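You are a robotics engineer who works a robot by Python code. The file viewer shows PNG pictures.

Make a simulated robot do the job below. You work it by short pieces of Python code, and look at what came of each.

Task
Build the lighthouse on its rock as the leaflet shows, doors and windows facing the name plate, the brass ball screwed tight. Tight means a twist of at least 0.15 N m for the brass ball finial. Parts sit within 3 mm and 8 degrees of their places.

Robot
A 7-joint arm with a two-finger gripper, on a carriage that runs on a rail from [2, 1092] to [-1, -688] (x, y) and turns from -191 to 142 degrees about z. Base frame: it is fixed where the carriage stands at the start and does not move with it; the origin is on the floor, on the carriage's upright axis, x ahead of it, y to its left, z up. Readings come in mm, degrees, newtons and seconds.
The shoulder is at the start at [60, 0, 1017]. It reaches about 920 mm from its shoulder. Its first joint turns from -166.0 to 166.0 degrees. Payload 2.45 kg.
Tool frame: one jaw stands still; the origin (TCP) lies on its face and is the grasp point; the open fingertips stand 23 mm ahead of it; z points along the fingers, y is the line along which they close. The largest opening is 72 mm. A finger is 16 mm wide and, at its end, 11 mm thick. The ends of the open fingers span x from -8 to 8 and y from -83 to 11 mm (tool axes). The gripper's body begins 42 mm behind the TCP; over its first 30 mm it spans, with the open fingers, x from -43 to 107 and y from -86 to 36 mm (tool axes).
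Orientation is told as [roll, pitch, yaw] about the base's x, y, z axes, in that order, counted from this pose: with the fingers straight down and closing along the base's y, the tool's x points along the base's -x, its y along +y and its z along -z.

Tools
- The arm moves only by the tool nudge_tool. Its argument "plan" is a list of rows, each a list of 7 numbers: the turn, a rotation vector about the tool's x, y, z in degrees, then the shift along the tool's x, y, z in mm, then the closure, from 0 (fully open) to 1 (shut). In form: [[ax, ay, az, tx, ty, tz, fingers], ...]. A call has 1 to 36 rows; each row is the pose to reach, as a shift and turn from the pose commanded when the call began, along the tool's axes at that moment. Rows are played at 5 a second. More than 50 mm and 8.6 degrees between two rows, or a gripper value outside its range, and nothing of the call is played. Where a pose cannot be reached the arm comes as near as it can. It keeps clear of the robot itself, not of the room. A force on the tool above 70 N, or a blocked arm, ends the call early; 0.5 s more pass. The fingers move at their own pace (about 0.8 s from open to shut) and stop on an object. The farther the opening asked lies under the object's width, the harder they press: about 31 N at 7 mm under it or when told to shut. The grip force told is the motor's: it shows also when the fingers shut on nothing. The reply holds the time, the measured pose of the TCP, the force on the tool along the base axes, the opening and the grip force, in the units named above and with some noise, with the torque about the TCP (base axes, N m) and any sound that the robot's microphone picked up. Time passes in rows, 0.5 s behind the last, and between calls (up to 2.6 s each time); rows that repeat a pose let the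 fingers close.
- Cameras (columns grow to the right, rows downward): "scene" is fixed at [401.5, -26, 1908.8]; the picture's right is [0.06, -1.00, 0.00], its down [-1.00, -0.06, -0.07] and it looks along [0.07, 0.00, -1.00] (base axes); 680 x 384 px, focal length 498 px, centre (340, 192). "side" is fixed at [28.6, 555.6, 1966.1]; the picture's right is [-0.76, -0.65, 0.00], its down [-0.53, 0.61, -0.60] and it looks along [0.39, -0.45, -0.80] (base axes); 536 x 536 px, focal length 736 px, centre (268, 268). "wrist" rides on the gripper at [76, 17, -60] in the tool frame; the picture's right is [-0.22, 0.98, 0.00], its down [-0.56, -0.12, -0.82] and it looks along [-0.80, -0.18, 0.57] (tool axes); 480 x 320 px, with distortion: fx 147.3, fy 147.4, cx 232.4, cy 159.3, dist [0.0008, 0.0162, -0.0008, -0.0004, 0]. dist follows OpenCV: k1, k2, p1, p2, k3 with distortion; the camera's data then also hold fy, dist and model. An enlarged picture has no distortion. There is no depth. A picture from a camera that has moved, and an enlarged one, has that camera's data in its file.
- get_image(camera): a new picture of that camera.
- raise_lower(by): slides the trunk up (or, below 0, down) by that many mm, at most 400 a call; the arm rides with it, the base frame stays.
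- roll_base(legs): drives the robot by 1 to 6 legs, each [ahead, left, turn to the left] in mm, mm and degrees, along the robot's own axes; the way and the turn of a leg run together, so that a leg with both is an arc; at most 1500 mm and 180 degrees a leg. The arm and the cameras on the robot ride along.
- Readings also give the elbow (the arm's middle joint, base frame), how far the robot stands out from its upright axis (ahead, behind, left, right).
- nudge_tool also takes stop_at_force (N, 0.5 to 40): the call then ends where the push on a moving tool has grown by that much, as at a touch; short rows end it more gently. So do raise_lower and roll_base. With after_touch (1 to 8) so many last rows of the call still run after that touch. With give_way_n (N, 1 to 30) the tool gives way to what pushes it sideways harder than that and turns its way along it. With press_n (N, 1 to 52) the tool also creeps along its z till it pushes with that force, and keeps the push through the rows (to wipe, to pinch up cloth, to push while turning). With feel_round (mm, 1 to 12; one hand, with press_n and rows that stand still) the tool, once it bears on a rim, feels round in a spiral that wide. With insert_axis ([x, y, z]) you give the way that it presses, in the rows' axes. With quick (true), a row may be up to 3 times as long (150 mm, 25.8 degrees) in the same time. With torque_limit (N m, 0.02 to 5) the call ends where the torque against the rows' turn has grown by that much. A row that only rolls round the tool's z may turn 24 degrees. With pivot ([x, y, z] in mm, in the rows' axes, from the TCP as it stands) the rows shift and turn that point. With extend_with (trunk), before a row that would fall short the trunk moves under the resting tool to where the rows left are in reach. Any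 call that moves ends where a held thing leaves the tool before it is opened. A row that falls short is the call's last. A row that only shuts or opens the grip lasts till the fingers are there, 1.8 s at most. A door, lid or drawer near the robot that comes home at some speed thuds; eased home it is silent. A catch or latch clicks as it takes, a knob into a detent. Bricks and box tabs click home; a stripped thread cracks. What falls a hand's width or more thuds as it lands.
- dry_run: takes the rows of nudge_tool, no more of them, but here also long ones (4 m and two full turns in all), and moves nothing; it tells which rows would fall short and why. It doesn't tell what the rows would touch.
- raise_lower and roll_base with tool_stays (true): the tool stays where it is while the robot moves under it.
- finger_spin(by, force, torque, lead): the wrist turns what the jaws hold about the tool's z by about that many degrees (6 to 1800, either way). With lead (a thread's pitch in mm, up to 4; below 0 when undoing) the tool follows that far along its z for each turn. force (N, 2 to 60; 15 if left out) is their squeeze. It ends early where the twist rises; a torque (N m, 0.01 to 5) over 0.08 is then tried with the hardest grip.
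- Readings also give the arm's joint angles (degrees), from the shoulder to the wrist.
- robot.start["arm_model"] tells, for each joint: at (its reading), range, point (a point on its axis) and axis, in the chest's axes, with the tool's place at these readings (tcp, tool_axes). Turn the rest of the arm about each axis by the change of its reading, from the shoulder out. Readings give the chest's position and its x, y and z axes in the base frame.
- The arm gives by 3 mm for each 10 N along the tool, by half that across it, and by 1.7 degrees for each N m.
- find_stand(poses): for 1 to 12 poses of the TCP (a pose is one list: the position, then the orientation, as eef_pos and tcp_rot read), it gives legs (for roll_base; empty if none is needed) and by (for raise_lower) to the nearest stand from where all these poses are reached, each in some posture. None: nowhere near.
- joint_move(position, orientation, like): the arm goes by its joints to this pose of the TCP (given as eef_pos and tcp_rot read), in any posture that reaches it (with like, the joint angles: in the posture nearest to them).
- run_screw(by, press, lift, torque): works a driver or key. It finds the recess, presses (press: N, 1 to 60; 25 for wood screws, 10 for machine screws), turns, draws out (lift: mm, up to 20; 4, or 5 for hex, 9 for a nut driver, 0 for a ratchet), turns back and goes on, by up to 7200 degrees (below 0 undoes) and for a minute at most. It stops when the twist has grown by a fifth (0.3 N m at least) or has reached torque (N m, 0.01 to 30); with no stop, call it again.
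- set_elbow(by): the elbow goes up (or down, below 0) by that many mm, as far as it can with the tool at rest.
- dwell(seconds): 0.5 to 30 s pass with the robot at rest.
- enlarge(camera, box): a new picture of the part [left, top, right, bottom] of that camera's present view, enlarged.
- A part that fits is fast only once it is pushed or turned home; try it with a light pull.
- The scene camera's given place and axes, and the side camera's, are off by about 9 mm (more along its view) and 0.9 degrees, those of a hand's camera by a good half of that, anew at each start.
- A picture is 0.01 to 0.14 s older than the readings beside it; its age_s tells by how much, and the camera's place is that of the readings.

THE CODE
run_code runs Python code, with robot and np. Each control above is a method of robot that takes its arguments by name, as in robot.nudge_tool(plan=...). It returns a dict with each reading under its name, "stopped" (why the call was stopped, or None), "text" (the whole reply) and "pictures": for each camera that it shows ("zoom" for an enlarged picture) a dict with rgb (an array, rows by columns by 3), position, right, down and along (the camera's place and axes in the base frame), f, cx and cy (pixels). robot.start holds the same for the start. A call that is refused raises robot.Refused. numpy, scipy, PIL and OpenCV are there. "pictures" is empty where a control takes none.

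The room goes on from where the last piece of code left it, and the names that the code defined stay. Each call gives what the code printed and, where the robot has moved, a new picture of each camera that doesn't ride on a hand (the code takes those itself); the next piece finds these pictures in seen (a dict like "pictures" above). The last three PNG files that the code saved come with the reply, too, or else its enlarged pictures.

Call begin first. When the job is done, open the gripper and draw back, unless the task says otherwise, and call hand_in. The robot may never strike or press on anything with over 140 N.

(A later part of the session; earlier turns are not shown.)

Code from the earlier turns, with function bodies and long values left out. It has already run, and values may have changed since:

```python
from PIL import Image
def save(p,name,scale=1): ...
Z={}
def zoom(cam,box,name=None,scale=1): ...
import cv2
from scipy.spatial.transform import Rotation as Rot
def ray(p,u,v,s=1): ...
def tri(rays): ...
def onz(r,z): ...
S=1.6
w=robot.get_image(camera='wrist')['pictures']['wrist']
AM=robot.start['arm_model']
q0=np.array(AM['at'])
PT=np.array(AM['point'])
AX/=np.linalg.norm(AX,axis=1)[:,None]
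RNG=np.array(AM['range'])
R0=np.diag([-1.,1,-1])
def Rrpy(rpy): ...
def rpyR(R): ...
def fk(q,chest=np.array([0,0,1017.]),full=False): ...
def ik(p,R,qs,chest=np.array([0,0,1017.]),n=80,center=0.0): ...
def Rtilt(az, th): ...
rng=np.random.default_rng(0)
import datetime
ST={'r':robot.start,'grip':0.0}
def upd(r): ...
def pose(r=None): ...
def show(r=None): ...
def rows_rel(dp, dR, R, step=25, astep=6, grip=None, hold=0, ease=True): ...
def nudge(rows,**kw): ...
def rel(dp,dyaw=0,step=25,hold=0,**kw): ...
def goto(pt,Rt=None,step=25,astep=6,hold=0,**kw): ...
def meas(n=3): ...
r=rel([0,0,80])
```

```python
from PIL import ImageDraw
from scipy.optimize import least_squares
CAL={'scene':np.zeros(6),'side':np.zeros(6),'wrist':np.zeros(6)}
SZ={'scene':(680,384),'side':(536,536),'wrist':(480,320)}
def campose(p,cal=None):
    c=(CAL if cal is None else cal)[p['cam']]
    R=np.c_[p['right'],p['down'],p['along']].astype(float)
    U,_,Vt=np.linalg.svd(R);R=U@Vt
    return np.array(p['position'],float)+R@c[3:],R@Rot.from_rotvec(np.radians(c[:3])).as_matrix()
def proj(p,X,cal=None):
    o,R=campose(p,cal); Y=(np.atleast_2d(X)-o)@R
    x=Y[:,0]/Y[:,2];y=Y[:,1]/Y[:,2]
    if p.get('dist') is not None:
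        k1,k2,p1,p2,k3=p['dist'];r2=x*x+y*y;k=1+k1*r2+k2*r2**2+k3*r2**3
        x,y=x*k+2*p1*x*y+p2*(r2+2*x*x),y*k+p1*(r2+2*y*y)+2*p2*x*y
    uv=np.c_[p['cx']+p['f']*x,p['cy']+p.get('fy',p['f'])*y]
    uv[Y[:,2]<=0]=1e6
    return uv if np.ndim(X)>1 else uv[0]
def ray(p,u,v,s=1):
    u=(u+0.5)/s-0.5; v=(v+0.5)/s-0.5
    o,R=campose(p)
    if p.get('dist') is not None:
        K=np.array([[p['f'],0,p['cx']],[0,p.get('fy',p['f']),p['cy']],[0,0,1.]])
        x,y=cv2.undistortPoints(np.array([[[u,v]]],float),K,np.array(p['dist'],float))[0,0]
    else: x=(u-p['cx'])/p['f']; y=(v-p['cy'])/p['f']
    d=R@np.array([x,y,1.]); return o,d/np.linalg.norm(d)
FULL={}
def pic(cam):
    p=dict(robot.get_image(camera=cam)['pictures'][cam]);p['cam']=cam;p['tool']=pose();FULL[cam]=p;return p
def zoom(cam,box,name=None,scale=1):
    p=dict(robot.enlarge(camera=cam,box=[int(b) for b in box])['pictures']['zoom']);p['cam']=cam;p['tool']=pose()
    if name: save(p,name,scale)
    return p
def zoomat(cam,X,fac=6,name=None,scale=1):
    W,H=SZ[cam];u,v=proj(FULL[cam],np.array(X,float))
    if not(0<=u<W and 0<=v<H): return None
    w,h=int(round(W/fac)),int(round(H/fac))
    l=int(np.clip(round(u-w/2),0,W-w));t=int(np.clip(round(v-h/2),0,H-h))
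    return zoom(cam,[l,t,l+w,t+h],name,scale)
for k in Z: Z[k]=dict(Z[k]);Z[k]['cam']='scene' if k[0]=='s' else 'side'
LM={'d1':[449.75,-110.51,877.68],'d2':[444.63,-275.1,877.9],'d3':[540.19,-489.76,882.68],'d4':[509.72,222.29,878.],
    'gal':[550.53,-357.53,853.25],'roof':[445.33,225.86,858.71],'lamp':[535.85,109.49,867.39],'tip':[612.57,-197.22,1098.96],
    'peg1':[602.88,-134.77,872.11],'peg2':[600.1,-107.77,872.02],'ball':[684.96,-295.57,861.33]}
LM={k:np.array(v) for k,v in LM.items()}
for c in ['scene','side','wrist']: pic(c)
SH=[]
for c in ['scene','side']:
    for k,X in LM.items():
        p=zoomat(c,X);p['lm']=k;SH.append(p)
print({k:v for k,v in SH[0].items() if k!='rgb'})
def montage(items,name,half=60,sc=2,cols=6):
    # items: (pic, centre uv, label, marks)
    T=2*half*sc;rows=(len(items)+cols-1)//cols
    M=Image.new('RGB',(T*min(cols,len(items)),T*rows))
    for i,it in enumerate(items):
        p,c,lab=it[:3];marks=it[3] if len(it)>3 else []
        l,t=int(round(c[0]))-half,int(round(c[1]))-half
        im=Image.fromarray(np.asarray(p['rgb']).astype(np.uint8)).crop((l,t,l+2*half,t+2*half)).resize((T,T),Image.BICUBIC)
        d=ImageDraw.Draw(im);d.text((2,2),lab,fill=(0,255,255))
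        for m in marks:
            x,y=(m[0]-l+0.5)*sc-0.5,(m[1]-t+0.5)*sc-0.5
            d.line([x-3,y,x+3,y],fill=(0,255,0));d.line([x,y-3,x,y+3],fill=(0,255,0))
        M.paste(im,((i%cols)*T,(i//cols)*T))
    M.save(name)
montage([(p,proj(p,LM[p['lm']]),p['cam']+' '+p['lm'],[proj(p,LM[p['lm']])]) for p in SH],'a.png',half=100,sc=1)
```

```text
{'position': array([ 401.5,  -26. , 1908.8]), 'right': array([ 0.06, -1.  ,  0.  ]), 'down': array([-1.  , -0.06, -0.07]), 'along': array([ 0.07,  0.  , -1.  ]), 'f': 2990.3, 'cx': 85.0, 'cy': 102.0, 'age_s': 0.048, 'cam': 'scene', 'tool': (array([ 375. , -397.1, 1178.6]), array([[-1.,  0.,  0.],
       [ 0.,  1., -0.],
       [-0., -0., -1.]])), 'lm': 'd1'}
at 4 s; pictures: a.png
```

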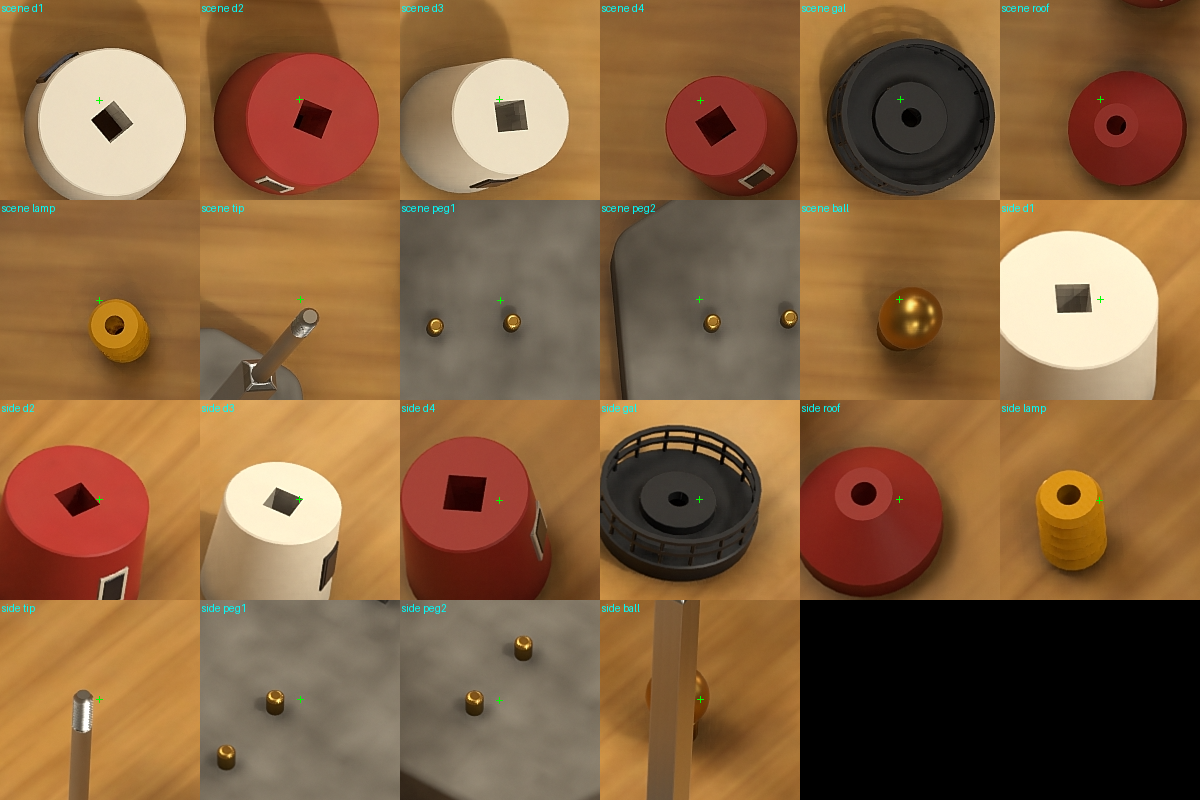

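```python
from scipy.ndimage import map_coordinates,gaussian_filter
from scipy.optimize import minimize
def rectify(p,C,half=20,res=0.1,ex=np.array([0,-1.,0]),ey=np.array([-1.,0,0])):
    n=int(round(half/res));g=np.arange(-n,n+1)*res
    X=np.array(C,float)+g[None,:,None]*ex+g[:,None,None]*ey
    uv=proj(p,X.reshape(-1,3)).reshape(2*n+1,2*n+1,2).astype(np.float32)
    return cv2.remap(np.asarray(p['rgb']).astype(np.uint8),uv[...,0],uv[...,1],cv2.INTER_CUBIC)
def shape_pts(kind,s,a,n=48):
    if kind=='sq':
        t=np.linspace(-0.75,0.75,n//4)*s/2;P=[];N=[]
        for k in range(4):
            nn=np.array([np.cos(a+k*np.pi/2),np.sin(a+k*np.pi/2)]);tt=np.array([-nn[1],nn[0]])
            P.append(nn*s/2+t[:,None]*tt);N.append(np.tile(nn,(len(t),1)))
        return np.vstack(P),np.vstack(N)
    th=np.arange(n)*2*np.pi/n;N=np.c_[np.cos(th),np.sin(th)];return N*s/2,N
def findhole(p,C,kind,s,search=14,sign=1,a0=None,fix_s=False):
    # returns centre on plane z=C[2], size, angle(deg), score. sign=1: darker inside; 0: either
    res=0.1;half=search+s*0.8+2
    im=rectify(p,C,half,res,ex=np.array([1.,0,0]),ey=np.array([0,1.,0])).astype(float)
    n=(im.shape[0]-1)/2
    L=np.log(im[...,0]*0.6+im[...,1]*0.4+12)
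    def grads(sg): return gaussian_filter(L,sg,order=(0,1)),gaussian_filter(L,sg,order=(1,0))
    gx,gy=grads(4)
    def sq(g,k): return np.tanh((g*sign if sign else np.abs(g))/k)
    g1=np.arange(-search,search+.01,0.4);cx,cy=[v.ravel() for v in np.meshgrid(g1,g1)];best=(-9,)
    for a in ((np.radians(np.arange(0,90,5)) if a0 is None else [np.radians(a0)]) if kind=='sq' else [0]):
        P,N=shape_pts(kind,s,a,24)
        ix=np.rint((cx[:,None]+P[:,0])/res+n).astype(int);iy=np.rint((cy[:,None]+P[:,1])/res+n).astype(int)
        sc=sq(gx[iy,ix]*N[:,0]+gy[iy,ix]*N[:,1],0.02).mean(1);i=sc.argmax()
        if sc[i]>best[0]:best=(sc[i],cx[i],cy[i],a)
    gx,gy=grads(2.5)
    def f(v):
        P,N=shape_pts(kind,s if fix_s else v[2],v[3]/10,64);c=[(v[1]+P[:,1])/res+n,(v[0]+P[:,0])/res+n]
        g=map_coordinates(gx,c,order=1)*N[:,0]+map_coordinates(gy,c,order=1)*N[:,1]
        g=g*sign if sign else np.abs(g)
        return -np.mean(np.sign(g)*np.sqrt(np.abs(g)+1e-4))
    v0=np.array([best[1],best[2],s,best[3]*10])
    v=minimize(f,v0,method='Nelder-Mead',options={'initial_simplex':np.vstack([v0,v0+0.3*np.eye(4)]),'xatol':0.005,'fatol':1e-6}).x
    return np.array([C[0]+v[0],C[1]+v[1],C[2]]),v[2],np.degrees(v[3]/10)%90,best[0]
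KIND={'d1':('sq',11.2),'d2':('sq',11.2),'d3':('sq',11.2),'d4':('sq',11.2),'gal':('ci',7),'roof':('ci',7),'lamp':('ci',7)}
for p in SH:
    if p['lm'] in KIND:
        c,s,a,sc=findhole(p,LM[p['lm']],*KIND[p['lm']]);p['uv']=proj(p,c);print(p['cam'],p['lm'],c,round(s,2),round(a,1),round(sc,2))
def survey(names):
    meas(1);pic('wrist');out=[]
    for k in names:
        p=zoomat('wrist',LM[k],fac=5)
        if p is not None: p['lm']=k;out.append(p)
    return out
WS=[]
goto([380,-400,1050],Rrpy([0,0,0]));show()
WS+=survey(['d1','d2','d3','gal','tip'])
goto([400,-250,1050],Rrpy([0,0,-30]));show()
WS+=survey(['d1','d2','d3','gal','tip'])
goto([440,20,1050],Rrpy([0,0,-45]));show()
WS+=survey(['d1','d2','gal','tip','lamp','peg1','peg2'])
save(FULL['wrist'],'b.png',2)
montage([(p,proj(p,LM[p['lm']]),p['cam']+' '+p['lm'],[proj(p,LM[p['lm']])]) for p in WS],'a.png',half=100,sc=1)
```

```text
scene d1 [ 442.79 -115.07  877.68] 10.29 43.3 0.95
scene d2 [ 438.5 -279.6  877.9] 10.32 71.2 0.97
scene d3 [ 535.03 -493.72  882.68] 10.26 8.4 0.97
scene d4 [501.24 216.44 878.  ] 10.27 37.2 0.96
scene gal [ 544.52 -361.59  853.25] 6.82 1.6 1.0
scene roof [436.84 219.73 858.71] 6.75 3.2 1.0
scene lamp [527.56 103.86 867.39] 6.74 1.9 1.0
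side d1 [ 456.49 -105.67  877.68] 10.37 42.9 0.97
side d2 [ 450.5  -270.48  877.9 ] 10.32 70.0 0.96
side d3 [ 544.24 -485.09  882.68] 10.23 7.8 0.95
side d4 [518.67 226.99 878.  ] 10.36 36.6 0.99
side gal [ 556.39 -353.07  853.25] 6.71 1.8 1.0
side roof [454.07 230.92 858.71] 6.8 2.3 1.0
side lamp [544.17 114.   867.39] 6.76 2.3 1.0
t 6.1 p [ 380.5 -401.1 1051.1] rot [ 0.   0.  -0.2] F [ 1.3 -0.3  0.2] M [-0.04  0.03 -0.02] gap 72.1 gf 0.0 stop None
    q [ 52.9  26.3   2.2  94.1 -20.5  70.  -69.6] chest [   1.4   -1.9 1016.9]
t 8.8 p [ 398.7 -249.3 1050.1] rot [ -0.1  -0.1 -29.7] F [-0.3 -0.3  0.3] M [0.01 0.03 0.  ] gap 72.1 gf 0.0 stop None
    q [ 35.1  14.8  -1.3 112.9 -16.2  61.2 -23.3] chest [   1.4   -2.  1016.9]
t 12.2 p [ 440.9   19.9 1049.5] rot [  0.2   0.2 -44.9] F [-0.4 -0.2 -0.1] M [ 0.   -0.02 -0.01] gap 72.1 gf 0.0 stop None
    q [  4.7  10.1   8.7 119.7 -17.3  58.8  33.9] chest [   1.4   -1.8 1016.9]
at 13 s; pictures: scene, side, b.png, a.png
```

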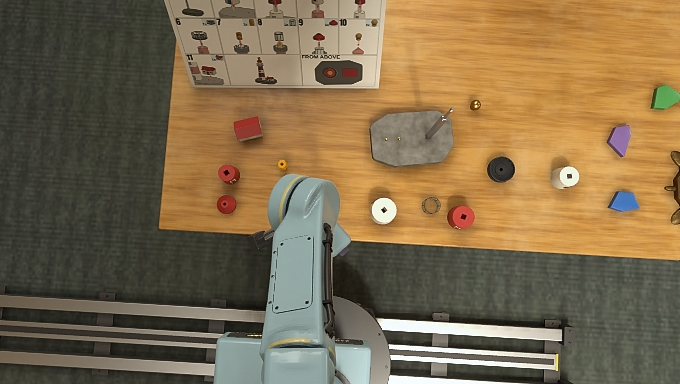

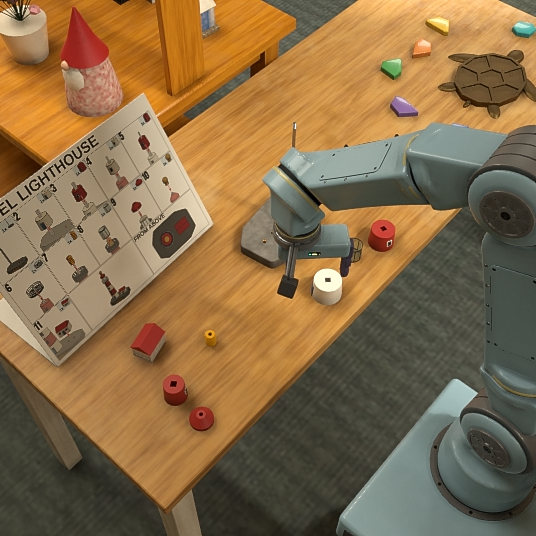

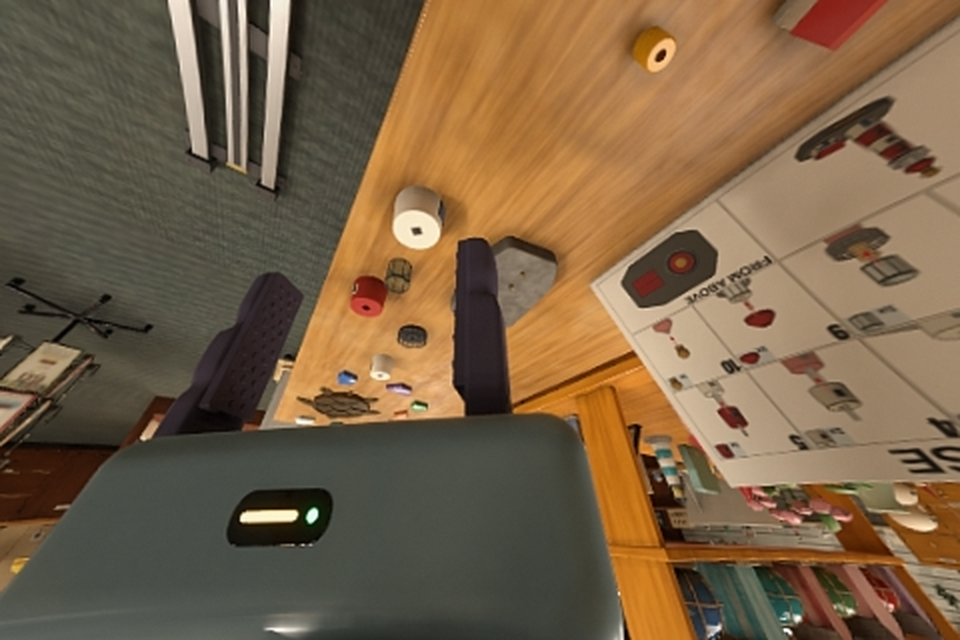

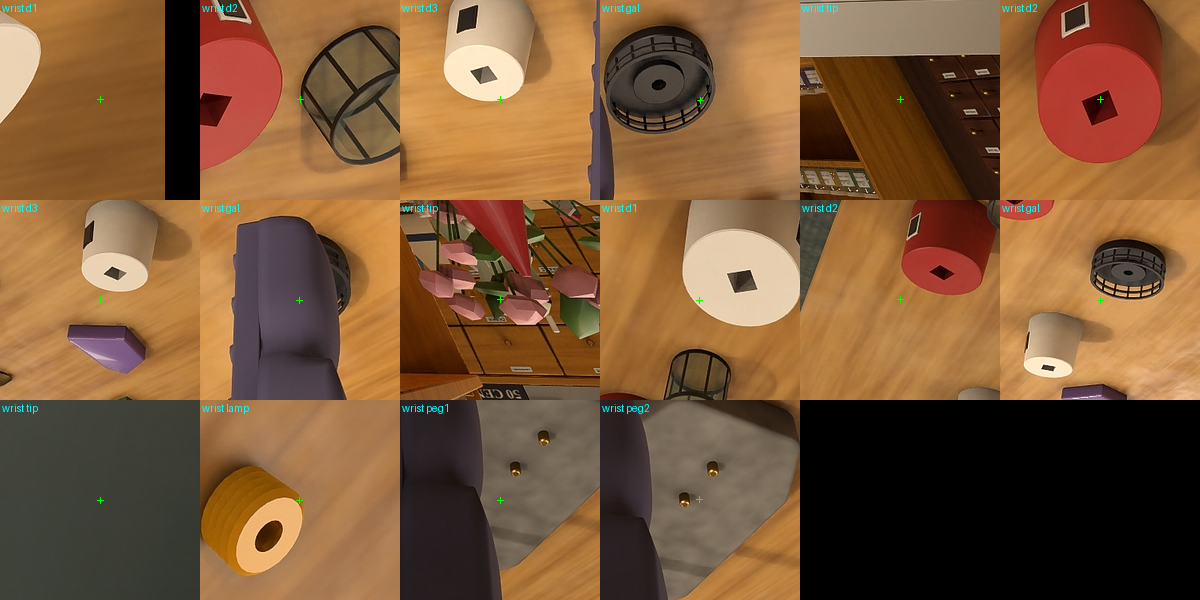

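```python
def tile2uv(p,x,y,half=100,sc=1,c=None):
    c=proj(p,LM[p['lm']]) if c is None else c
    return np.array([int(round(c[0]))-half+(x+0.5)/sc-0.5,int(round(c[1]))-half+(y+0.5)/sc-0.5])
for i,xy in {1:(11,110),2:(84,75),3:(59,85),5:(99,108),6:(115,73),9:(143,81),10:(142,72),11:(128,72),13:(69,136),14:(116,71),15:(113,71)}.items():
    WS[i]['uv']=tile2uv(WS[i],*xy)
for i,xy in {7:(110,116),8:(113,122),9:(113,122),18:(83,94),19:(75,96),20:(75,97)}.items():
    SH[i]['uv']=tile2uv(SH[i],*xy)
def bundle(obs,verbose=True):
    obs=[p for p in obs if 'uv' in p];names=sorted({p['lm'] for p in obs});cams=['scene','side','wrist']
    x0=np.r_[np.concatenate([CAL[c] for c in cams]),np.concatenate([LM[k] for k in names])]
    def res(x):
        cal={c:x[6*i:6*i+6] for i,c in enumerate(cams)};L={k:x[18+3*i:21+3*i] for i,k in enumerate(names)}
        r=[]
        for p in obs:
            d=np.linalg.norm(L[p['lm']]-p['position'])
            r.append((proj(p,L[p['lm']],cal)-p['uv'])*d/p['f']/0.3)
        r.append(cal['scene']/[.6,.6,.6,6,6,12]);r.append(cal['side']/[.6,.6,.6,6,6,12]);r.append(cal['wrist']/[.4,.4,.4,4,4,6])
        return np.concatenate(r)
    s=least_squares(res,x0,loss='soft_l1',f_scale=2);x=s.x
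    for i,c in enumerate(cams):CAL[c]=x[6*i:6*i+6]
    for i,k in enumerate(names):LM[k]=x[18+3*i:21+3*i]
    if verbose:
        print(CAL)
        for k in names:print(k,LM[k],[ (p['cam'][:2],round(float(np.linalg.norm(s.fun[2*i:2*i+2])*0.3),2)) for i,p in enumerate(obs) if p['lm']==k])
bundle(SH+WS)
def redetect(obs,search=3):
    for p in obs:
        if p['lm'] in KIND and not p.get('bad'):
            c,s,a,sc=findhole(p,LM[p['lm']],*KIND[p['lm']],search=search)
            ok=sc>0.75 and abs(s-KIND[p['lm']][1])<0.7
            if ok: p['uv']=proj(p,c);p['ang']=a;p['size']=s
            else: p.pop('uv',None)
            if p['cam']=='wrist':print(p['lm'],c-LM[p['lm']],round(s,2),round(a,1),round(sc,2),ok)
for k in ['d1','d2','d3','d4']:KIND[k]=('sq',10.6)
redetect(SH+WS);bundle(SH+WS)
```

```text
{'scene': array([ 1.23, -0.04,  0.43,  1.84,  0.61,  2.96]), 'side': array([-0.33,  0.19, -0.3 , -7.09,  1.09, -0.69]), 'wrist': array([ 0.07, -0.44,  0.13,  1.25, -0.75, -5.87])}
d1 [ 465.77 -117.62  842.3 ] [('sc', 0.04), ('si', 0.09), ('wr', 0.06)]
d2 [ 459.91 -287.37  842.16] [('sc', 0.2), ('si', 0.09), ('wr', 0.14), ('wr', 0.44), ('wr', 0.02)]
d3 [ 559.05 -512.23  841.79] [('sc', 0.04), ('si', 0.02), ('wr', 0.06), ('wr', 0.11)]
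d4 [528.95 224.77 842.21] [('sc', 0.01), ('si', 0.01)]
gal [ 570.26 -374.45  813.27] [('sc', 0.07), ('si', 0.16), ('wr', 0.08), ('wr', 0.07)]
lamp [555.78 108.19 830.2 ] [('sc', 0.1), ('si', 0.08), ('wr', 0.09)]
peg1 [ 625.1  -144.84  832.07] [('sc', 0.28), ('si', 0.19), ('wr', 0.2)]
peg2 [ 622.01 -117.02  831.96] [('sc', 0.03), ('si', 0.09), ('wr', 0.08)]
roof [462.68 228.44 822.02] [('sc', 0.03), ('si', 0.03)]
tip [ 631.78 -207.75 1071.38] [('sc', 0.04), ('si', 0.05)]
d1 [-0.15  0.39  0.  ] 10.79 42.5 0.99 True
d2 [-0.1 -0.4  0. ] 10.69 70.0 1.0 True
d3 [-0.33 -0.12  0.  ] 10.48 8.2 1.0 True
gal [-0.34 -0.32  0.  ] 6.98 2.1 1.0 True
d2 [-0.31  0.09  0.  ] 10.66 70.3 1.0 True
d3 [ 0.06 -0.16  0.  ] 10.36 7.6 1.0 True
gal [ 2.74 -0.7   0.  ] 7.14 0.5 0.03 False
d1 [-0.34 -0.41  0.  ] 10.56 42.7 1.0 True
d2 [-0.06 -0.41  0.  ] 10.35 70.3 1.0 True
gal [ 0.14 -0.74  0.  ] 6.34 4.5 1.0 True
lamp [-0.15 -0.14  0.  ] 7.09 0.8 1.0 True
{'scene': array([ 1.21, -0.04,  0.37,  2.4 ,  0.38,  4.67]), 'side': array([-0.4 ,  0.17, -0.36, -6.26, -0.52,  1.5 ]), 'wrist': array([ 0.21, -0.38,  0.11,  0.91, -0.51, -4.3 ])}
d1 [ 465.75 -117.98  841.96] [('sc', 0.24), ('si', 0.11), ('wr', 0.03), ('wr', 0.14)]
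d2 [ 460.42 -287.94  840.95] [('sc', 0.14), ('si', 0.07), ('wr', 0.17), ('wr', 0.25), ('wr', 0.06)]
d3 [ 559.63 -512.56  840.37] [('sc', 0.05), ('si', 0.04), ('wr', 0.05), ('wr', 0.04)]
d4 [528.71 223.99 841.63] [('sc', 0.0), ('si', 0.0)]
gal [ 570.73 -374.87  811.81] [('sc', 0.04), ('si', 0.12), ('wr', 0.03), ('wr', 0.1)]
lamp [555.68 107.49 829.49] [('sc', 0.18), ('si', 0.13), ('wr', 0.15)]
peg1 [ 625.26 -145.19  830.94] [('sc', 0.29), ('si', 0.21), ('wr', 0.29)]
peg2 [ 622.12 -117.37  830.92] [('sc', 0.05), ('si', 0.14), ('wr', 0.16)]
roof [462.51 227.58 821.45] [('sc', 0.03), ('si', 0.03)]
tip [ 631.96 -207.97 1070.42] [('sc', 0.04), ('si', 0.04)]
at 13 s; pictures: none, as the robot has not moved
```

```python
zoom('side',[250,200,380,330],'a.png',1.6)
W2=[]
goto([430,150,980],Rrpy([0,0,0]));show()
W2+=survey(['d4','roof','lamp'])
goto([450,260,960],Rrpy([0,0,-40]));show()
W2+=survey(['d4','roof','lamp','d1'])
goto([470,60,960],Rrpy([0,0,60]));show()
W2+=survey(['d4','roof','lamp','d1'])
pic('side');pic('scene')
zoomat('side',pose()[0]+[0,0,50],4,'b.png',1.6)
redetect(W2,4);WS+=W2;bundle(SH+WS)
montage([(p,proj(p,LM[p['lm']]),p['cam']+' '+p['lm'],[proj(p,LM[p['lm']])]) for p in W2],'c.png',half=100,sc=1)
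```

```text
t 15.0 p [431.2 152.4 981.8] rot [-0.1  0.   0. ] F [-0.2 -0.6  0. ] M [-0.05  0.02 -0.01] gap 72.1 gf 0.0 stop None
    q [ -4.5  19.6  21.5 122.1 -23.4  46.5  21.3] chest [   1.3   -1.9 1016.5]
t 17.6 p [450.1 260.3 959.6] rot [ -0.2   0.1 -40.1] F [0.8 0.  0.1] M [-0.01  0.02  0.  ] gap 72.1 gf 0.1 stop None
    q [-25.4  28.4  10.8 110.2 -20.4  49.3  67.7] chest [   1.4   -1.7 1016.5]
t 22.2 p [469.6  59.3 961.5] rot [ 0.1 -0.3 59.9] F [-0.1 -0.3  0.2] M [0.01 0.04 0.01] gap 72.1 gf 0.0 stop None
    q [ 19.6  25.8  35.  120.9 -34.5  46.  -41.6] chest [  -0.1    0.1 1016.3]
d4 [-1.86 -3.26  0.  ] 10.73 36.7 1.0 True
roof [-2.46 -3.31  0.  ] 7.11 1.4 1.0 True
lamp [-2.01 -3.95  0.  ] 6.82 1.8 1.0 True
d4 [-1.1  -2.83  0.  ] 10.72 36.6 1.0 True
roof [-1.74 -2.63  0.  ] 7.08 0.7 1.0 True
lamp [-1.31 -3.85  0.  ] 6.07 6.8 0.33 False
d1 [-1.84 -3.    0.  ] 10.07 42.5 0.99 True
d4 [ 0.99 -3.63  0.  ] 10.71 36.8 1.0 True
roof [ 0.19 -3.51  0.  ] 7.01 0.4 1.0 True
lamp [ 0.76 -5.16  0.  ] 7.02 2.2 0.54 False
{'scene': array([ 1.09, -0.21,  0.18,  8.28, -3.72,  8.89]), 'side': array([-0.48,  0.12, -0.53, -4.89, -5.44, 11.24]), 'wrist': array([ 0.41, -0.41, -0.16,  2.52,  2.97, -0.09])}
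d1 [ 468.24 -120.36  843.25] [('sc', 0.12), ('si', 0.18), ('wr', 0.17), ('wr', 0.36), ('wr', 0.39)]
d2 [ 463.47 -289.04  842.61] [('sc', 0.06), ('si', 0.07), ('wr', 0.24), ('wr', 0.74), ('wr', 0.28)]
d3 [ 562.51 -511.68  842.01] [('sc', 0.17), ('si', 0.19), ('wr', 0.18), ('wr', 0.55)]
d4 [529.25 220.07 844.45] [('sc', 0.19), ('si', 0.05), ('wr', 0.53), ('wr', 0.13), ('wr', 0.37)]
gal [ 573.3  -375.02  813.02] [('sc', 0.11), ('si', 0.07), ('wr', 0.13), ('wr', 0.08)]
lamp [556.85 104.24 831.38] [('sc', 0.41), ('si', 0.2), ('wr', 0.51), ('wr', 0.23)]
peg1 [ 626.86 -146.66  832.02] [('sc', 0.32), ('si', 0.36), ('wr', 0.47)]
peg2 [ 623.63 -118.98  832.12] [('sc', 0.08), ('si', 0.31), ('wr', 0.34)]
roof [463.5  223.44 824.62] [('sc', 0.11), ('si', 0.07), ('wr', 0.67), ('wr', 0.14), ('wr', 0.53)]
tip [ 634.46 -209.79 1069.4 ] [('sc', 0.02), ('si', 0.02)]
at 23 s; pictures: scene, side, a.png, b.png, c.png
```

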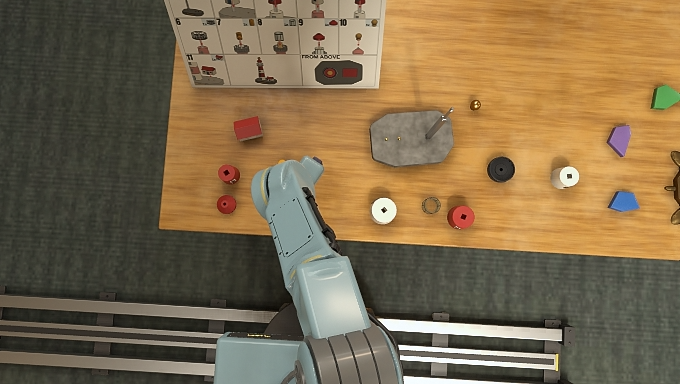

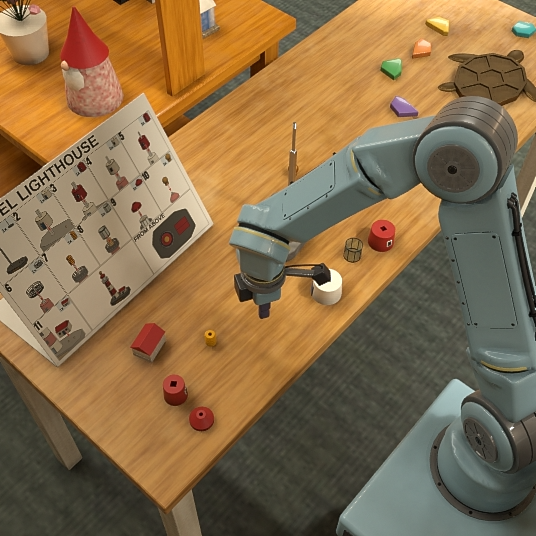

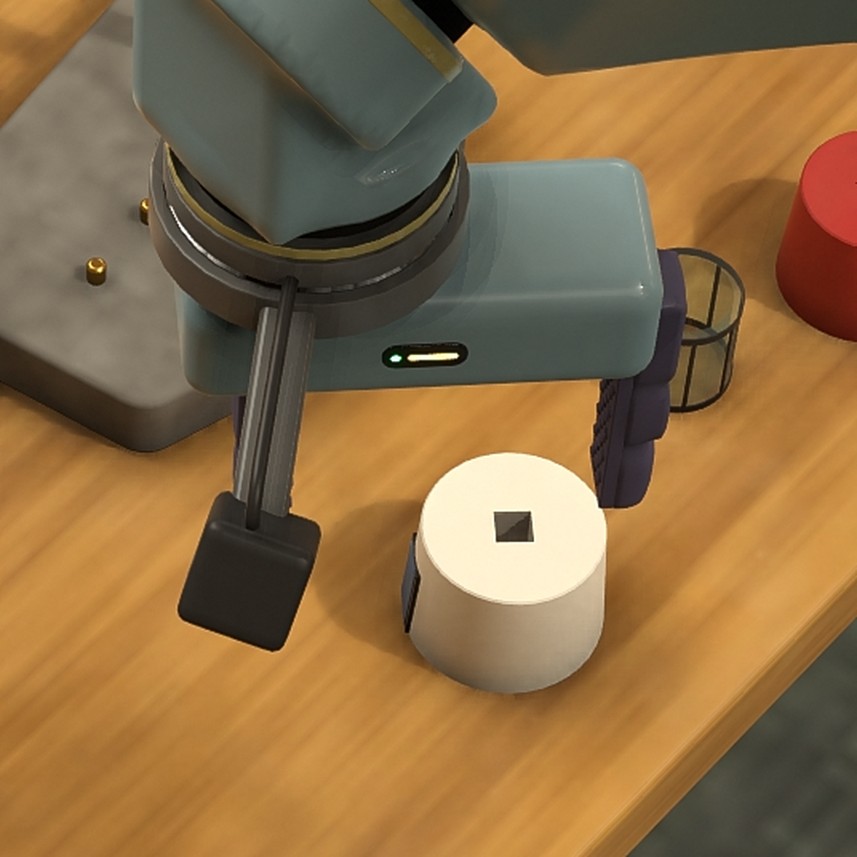

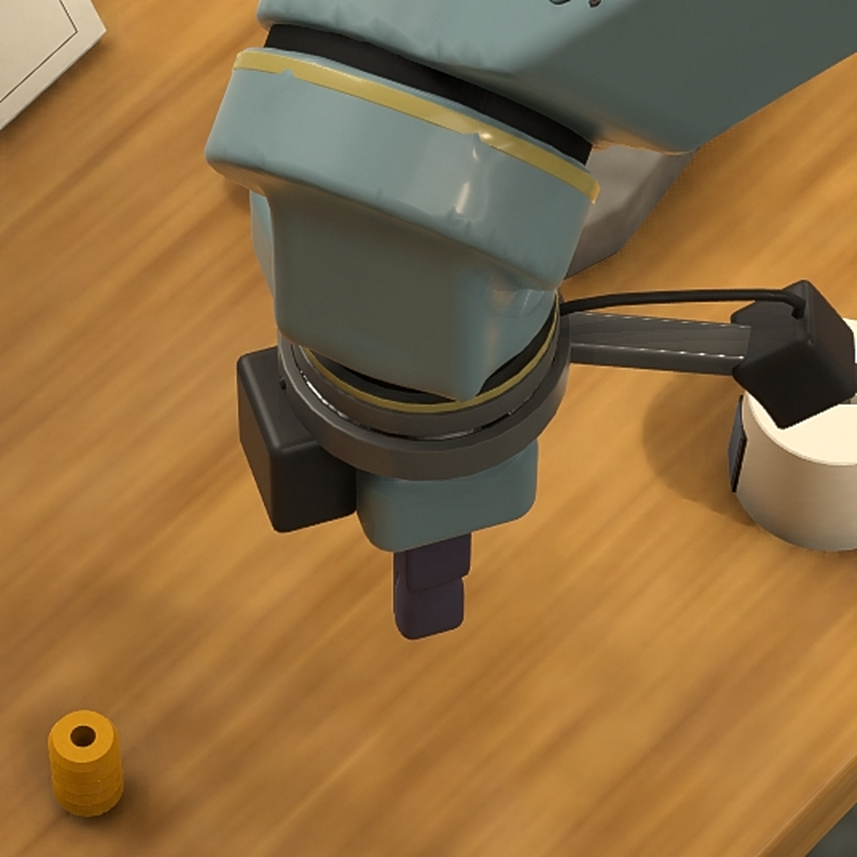

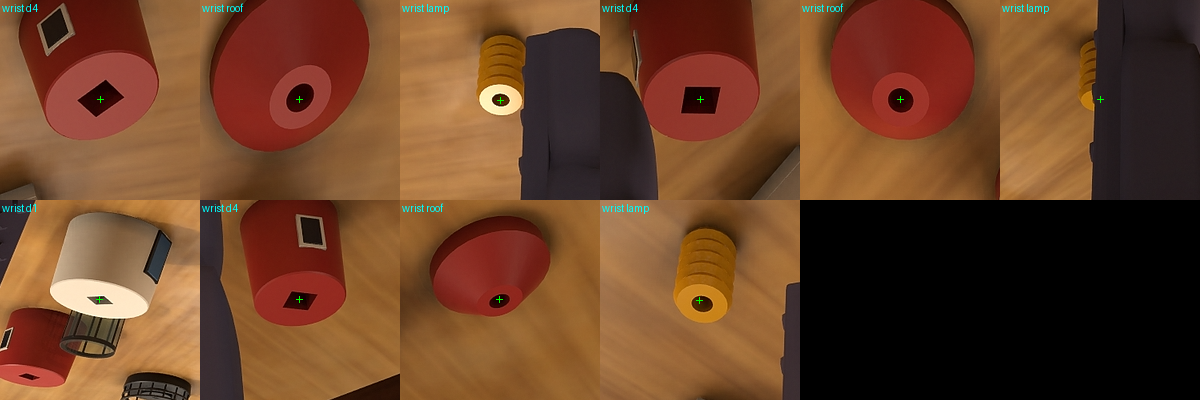

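```python
redetect(SH+WS,3);bundle(SH+WS)
S=1.6
print('glass',tri([ray(Z['s2'],565,311,S),ray(Z['d2'],421,350,S)]))
print('ridgeL',tri([ray(Z['s4'],350,103,S),ray(Z['d1'],135,230,S)]))
print('ridgeR',tri([ray(Z['s4'],482,73,S),ray(Z['d1'],246,58,S)]))
print('housebottom',tri([ray(Z['s4'],386,170,S),ray(Z['d1'],226,340,S)]))
print('housebottom2',tri([ray(Z['s4'],506,141,S),ray(Z['d1'],327,181,S)]))
print('eave1',tri([ray(Z['s4'],368,161,S),ray(Z['d1'],217,292,S)]))
print('eave2',tri([ray(Z['s4'],499,131,S),ray(Z['d1'],324,121,S)]))
print('eave3',tri([ray(Z['s4'],346,65,S),ray(Z['d1'],74,233,S)]))
print('sqtop',tri([ray(Z['s1'],658,216,S),ray(Z['d3'],178,124)]))
print('postbase corner',tri([ray(Z['s1'],510,383,S),ray(Z['d3'],173,281)]))
print('ball',tri([ray(Z['s1'],898,117,S),ray(Z['d3'],179,168)]))
for k,dia in [('d1',53),('d2',47.5),('d3',41.7),('d4',36.2),('lamp',17)]:
    for p in SH:
        if p['lm']==k: print(k,p['cam'],findhole(p,LM[k],'ci',dia,search=0.8,sign=0),p.get('ang'),p.get('size'))
p=zoom('scene',[420,95,470,145],'a.png',1.6)
p=zoom('side',[270,110,320,170],'b.png',1.6)
Image.fromarray(rectify(Z['s1'],[630,-180,825],half=110,res=0.25)).save('c.png')
```

```text
d1 [-0.09 -0.1   0.  ] 10.65 42.4 1.0 True
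d2 [0.03 0.19 0.  ] 10.59 70.4 1.0 True
d3 [0.01 0.17 0.  ] 10.39 8.5 1.0 True
gal [-0.07  0.11  0.  ] 6.92 1.2 1.0 True
d2 [-0.25 -0.62  0.  ] 10.58 70.5 1.0 True
d3 [-0.27 -0.51  0.  ] 10.22 7.8 1.0 True
gal [ 2.69 -1.56  0.  ] 7.08 1.5 0.03 False
d1 [0.34 0.01 0.  ] 10.47 43.0 1.0 True
d2 [0.16 0.3  0.  ] 10.23 70.7 1.0 True
gal [0.02 0.1  0.  ] 6.27 5.2 1.0 False
lamp [ 0.34 -0.09  0.  ] 7.02 0.7 1.0 True
d4 [-0.61 -0.07  0.  ] 10.53 37.0 1.0 True
roof [-0.54 -0.12  0.  ] 7.0 1.0 1.0 True
lamp [-0.3   0.09  0.  ] 6.73 3.1 1.0 True
d4 [ 0.02 -0.14  0.  ] 10.52 36.7 1.0 True
roof [ 0.08 -0.12  0.  ] 6.97 0.8 1.0 True
lamp [-0.09 -0.68  0.  ] 6.51 0.4 0.32 False
d1 [-0.2  -0.43  0.  ] 10.02 43.0 0.99 True
d4 [0.36 0.45 0.  ] 10.48 37.0 1.0 True
roof [0.42 0.43 0.  ] 6.87 1.6 1.0 True
lamp [0.6  1.48 0.  ] 6.93 0.8 1.0 True
{'scene': array([ 1.15, -0.13,  0.18,  6.51, -2.52,  8.29]), 'side': array([-0.45,  0.11, -0.51, -4.7 , -4.82, 10.36]), 'wrist': array([ 0.37, -0.39, -0.12,  2.41,  3.18, -1.05])}
d1 [ 467.97 -119.97  844.07] [('sc', 0.12), ('si', 0.13), ('wr', 0.16), ('wr', 0.47), ('wr', 0.44)]
d2 [ 463.21 -288.74  843.32] [('sc', 0.09), ('si', 0.03), ('wr', 0.22), ('wr', 0.68), ('wr', 0.33)]
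d3 [ 562.29 -511.59  842.69] [('sc', 0.15), ('si', 0.19), ('wr', 0.17), ('wr', 0.48)]
d4 [529.12 220.32 844.96] [('sc', 0.07), ('si', 0.04), ('wr', 0.54), ('wr', 0.15), ('wr', 0.36)]
gal [ 573.02 -374.81  813.86] [('sc', 0.1), ('si', 0.03), ('wr', 0.13)]
lamp [556.37 104.65 832.83] [('sc', 0.17), ('si', 0.32), ('wr', 0.57), ('wr', 0.68), ('wr', 0.34)]
peg1 [ 626.59 -146.29  833.01] [('sc', 0.34), ('si', 0.35), ('wr', 0.57)]
peg2 [ 623.37 -118.6   833.11] [('sc', 0.11), ('si', 0.33), ('wr', 0.42)]
roof [463.31 223.72 825.07] [('sc', 0.09), ('si', 0.04), ('wr', 0.79), ('wr', 0.15), ('wr', 0.46)]
tip [ 633.85 -209.11 1070.65] [('sc', 0.01), ('si', 0.01)]
glass (array([ 485.22, -223.89,  834.87]), [0.05, 0.05])
ridgeL (array([624.85, 210.47, 845.04]), [0.19, 0.19])
ridgeR (array([639.64, 158.98, 846.03]), [0.07, 0.07])
housebottom (array([607.04, 203.7 , 801.97]), [0.17, 0.17])
housebottom2 (array([621.62, 155.15, 801.55]), [0.14, 0.14])
eave1 (array([604.64, 204.78, 830.71]), [0.25, 0.25])
eave2 (array([619.95, 153.38, 830.47]), [0.01, 0.01])
eave3 (array([643.21, 216.54, 830.45]), [0.28, 0.28])
sqtop (array([ 634.72, -209.86, 1000.29]), [0.19, 0.19])
postbase corner (array([ 628.18, -204.22,  828.62]), [0.23, 0.23])
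ball (array([ 713.11, -313.35,  818.  ]), [0.41, 0.41])
d1 scene (array([ 468.05, -119.77,  844.07]), np.float64(52.422122201757304), np.float64(0.6968164341940114), np.float64(0.8504922264757123)) 43.06921932144976 10.544136094259706
d1 side (array([ 467.71, -119.45,  844.07]), np.float64(52.37032156550359), np.float64(1.9691368171029167), np.float64(0.7866565845017658)) 43.34780312741662 10.560215534827082
d2 scene (array([ 463.17, -288.9 ,  843.32]), np.float64(46.2735283254985), np.float64(3.7523879754473946), np.float64(0.5469369973520813)) 70.66256779499759 10.57165374187943
d2 side (array([ 462.96, -288.21,  843.32]), np.float64(46.964161172399486), np.float64(2.1600209973174858), np.float64(0.6938957043406374)) 70.52819161789608 10.50060661938202
d3 scene (array([ 562.25, -511.29,  842.69]), np.float64(41.58548814941972), np.float64(2.528586822583215), np.float64(0.8875664316522357)) 8.149199548791591 10.582318421403045
d3 side (array([ 561.94, -510.81,  842.69]), np.float64(41.61405819806858), np.float64(1.4238536271811475), np.float64(0.8279348614077607)) 8.310452095778817 10.453099807122523
d4 scene (array([529.09, 220.18, 844.96]), np.float64(36.228789377045445), np.float64(1.9492172859827308), np.float64(0.6441963207737298)) 37.09804112830552 10.565494951629997
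d4 side (array([529.34, 220.29, 844.96]), np.float64(35.51874872712173), np.float64(1.5544441355380996), np.float64(0.6530401688373647)) 37.119863678943894 10.536198762071583
lamp scene (array([556.27, 104.78, 832.83]), np.float64(16.88435263001571), np.float64(1.0075947831648837), np.float64(0.6985416668328518)) 0.8811913475036081 6.9338594100068045
lamp side (array([556.17, 104.91, 832.83]), np.float64(16.989986889162044), np.float64(1.1601881844964332), np.float64(0.8179252905117496)) 1.7691355504996036 6.880711017217173
at 23 s; pictures: a.png, b.png, c.png
```

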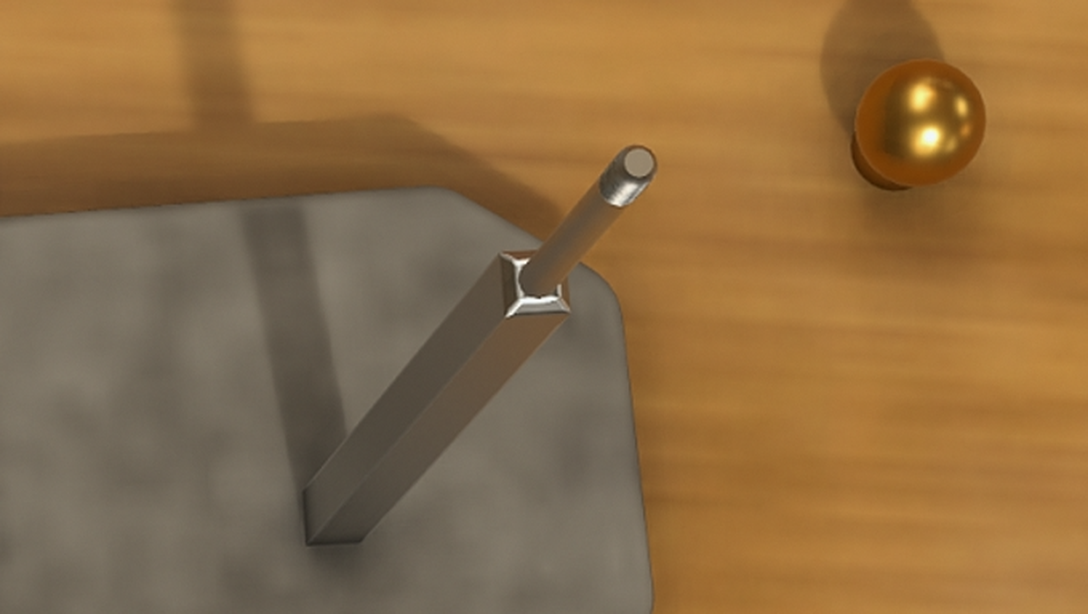

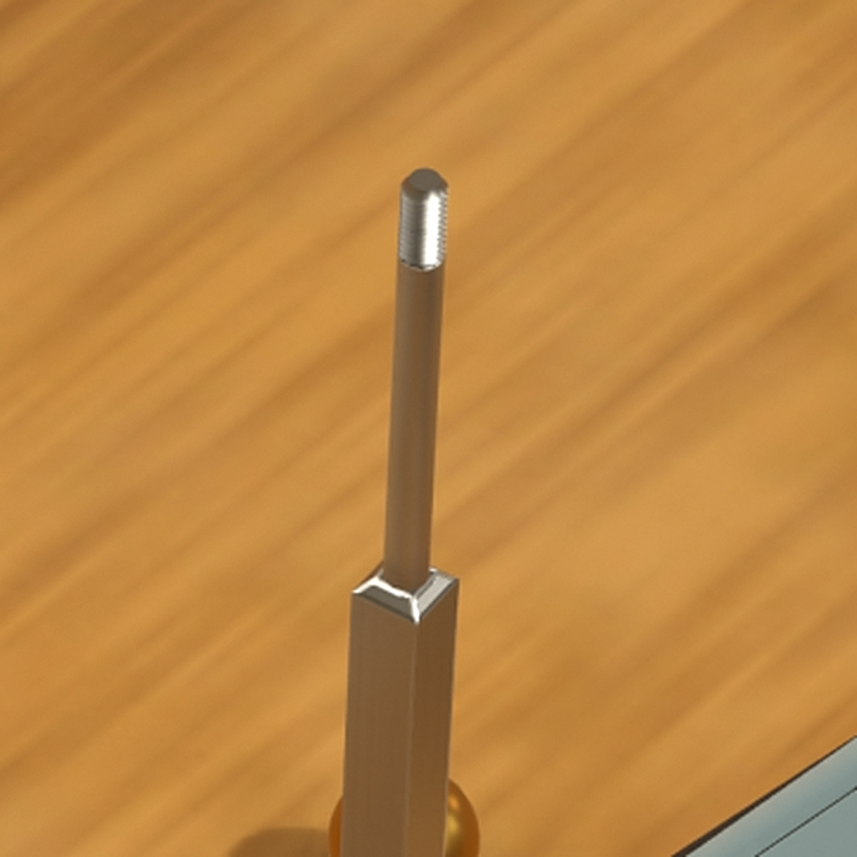

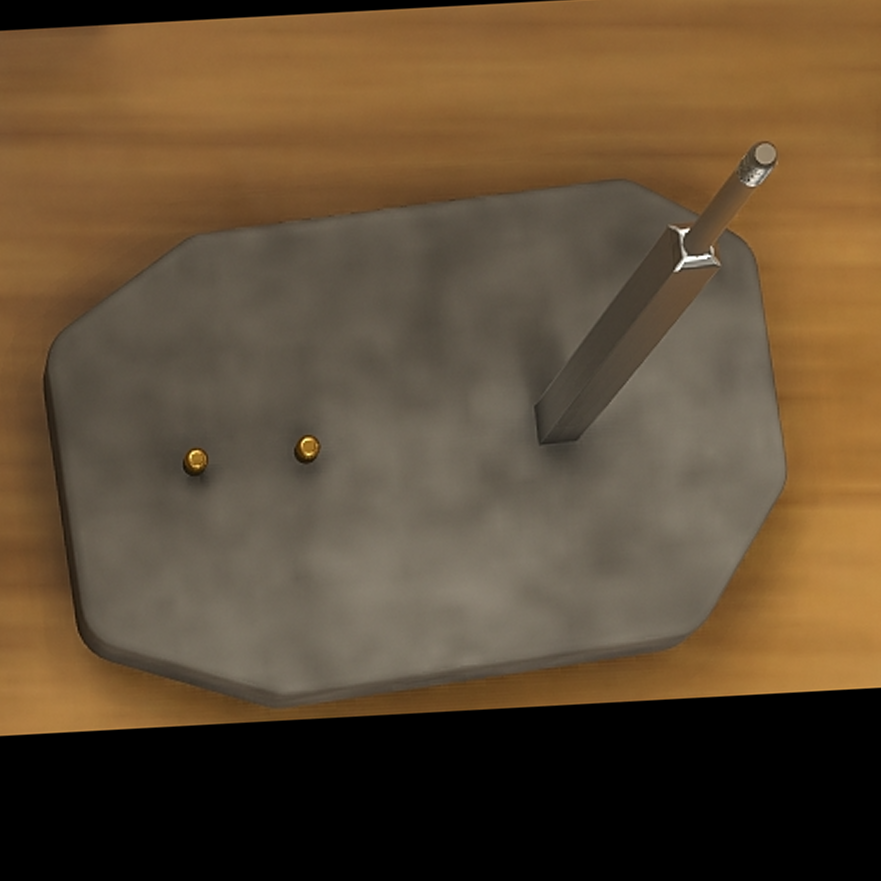

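```python
ZT=801.8
DR={'d1':(28.95,26.2),'d2':(26.2,23.5),'d3':(23.5,20.8),'d4':(20.8,18.1)}
def rad(k,h): return DR[k][0]+(DR[k][1]-DR[k][0])*h/42
def fine(pt,Rt,tol=0.3,atol=0.15,n=4):
    for i in range(n):
        p,R=pose();e=np.linalg.norm(np.array(pt)-p);ea=np.degrees(Rot.from_matrix(Rt@R.T).magnitude())
        if e<tol and ea<atol:break
        r=goto(pt,Rt,hold=1)
        if r['stopped']:break
    p,R=pose();print('fine err',p-np.array(pt),np.degrees(Rot.from_matrix(R@Rt.T).as_rotvec()))
def grip(g,n=1):
    return nudge([[0,0,0,0,0,0,float(g)]]*n)
def wpic(name='w.png',scale=2):
    p=pic('wrist');save(p,name,scale);return p
Rg=Rrpy([0,0,37]);c=LM['d4'].copy()
pg=np.array([c[0],c[1],841.])+Rg[:,1]*(rad('d4',17)+1.5)
goto(pg+[0,0,90],Rg);show()
fine(pg+[0,0,35],Rg);show()
wpic('a.png')
p=zoomat('wrist',LM['d4'],3,'b.png',2);p['lm']='d4'
print(findhole(p,LM['d4'],'sq',10.6,search=4),LM['d4'])
```

```text
t 25.2 p [516.2 235.9 929.4] rot [-0.4  0.2 36.9] F [ 0.1 -0.5 -0.2] M [ 0.03 -0.03  0.01] gap 72.1 gf 0.0 stop None
    q [ -9.3  38.1  26.3 102.  -37.1  52.9  -3.5] chest [  -0.     0.1 1016.5]
fine err [-0.06  1.04 -0.1 ] [-0.38 -0.16  0.  ]
t 28.1 p [516.3 238.3 875.9] rot [-0.4  0.1 37. ] F [ 0.5 -1.   0.8] M [-0.03  0.02  0.04] gap 72.1 gf 0.0 stop None
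    q [-11.4  43.1  23.4 103.6 -38.1  45.2   1.4] chest [  -0.     0.1 1016.5]
(array([529.62, 220.82, 844.96]), np.float64(10.562517221979647), np.float64(36.86527303475308), np.float64(0.9999625325448188)) [529.12 220.32 844.96]
at 28 s; pictures: scene, side, a.png, b.png
```

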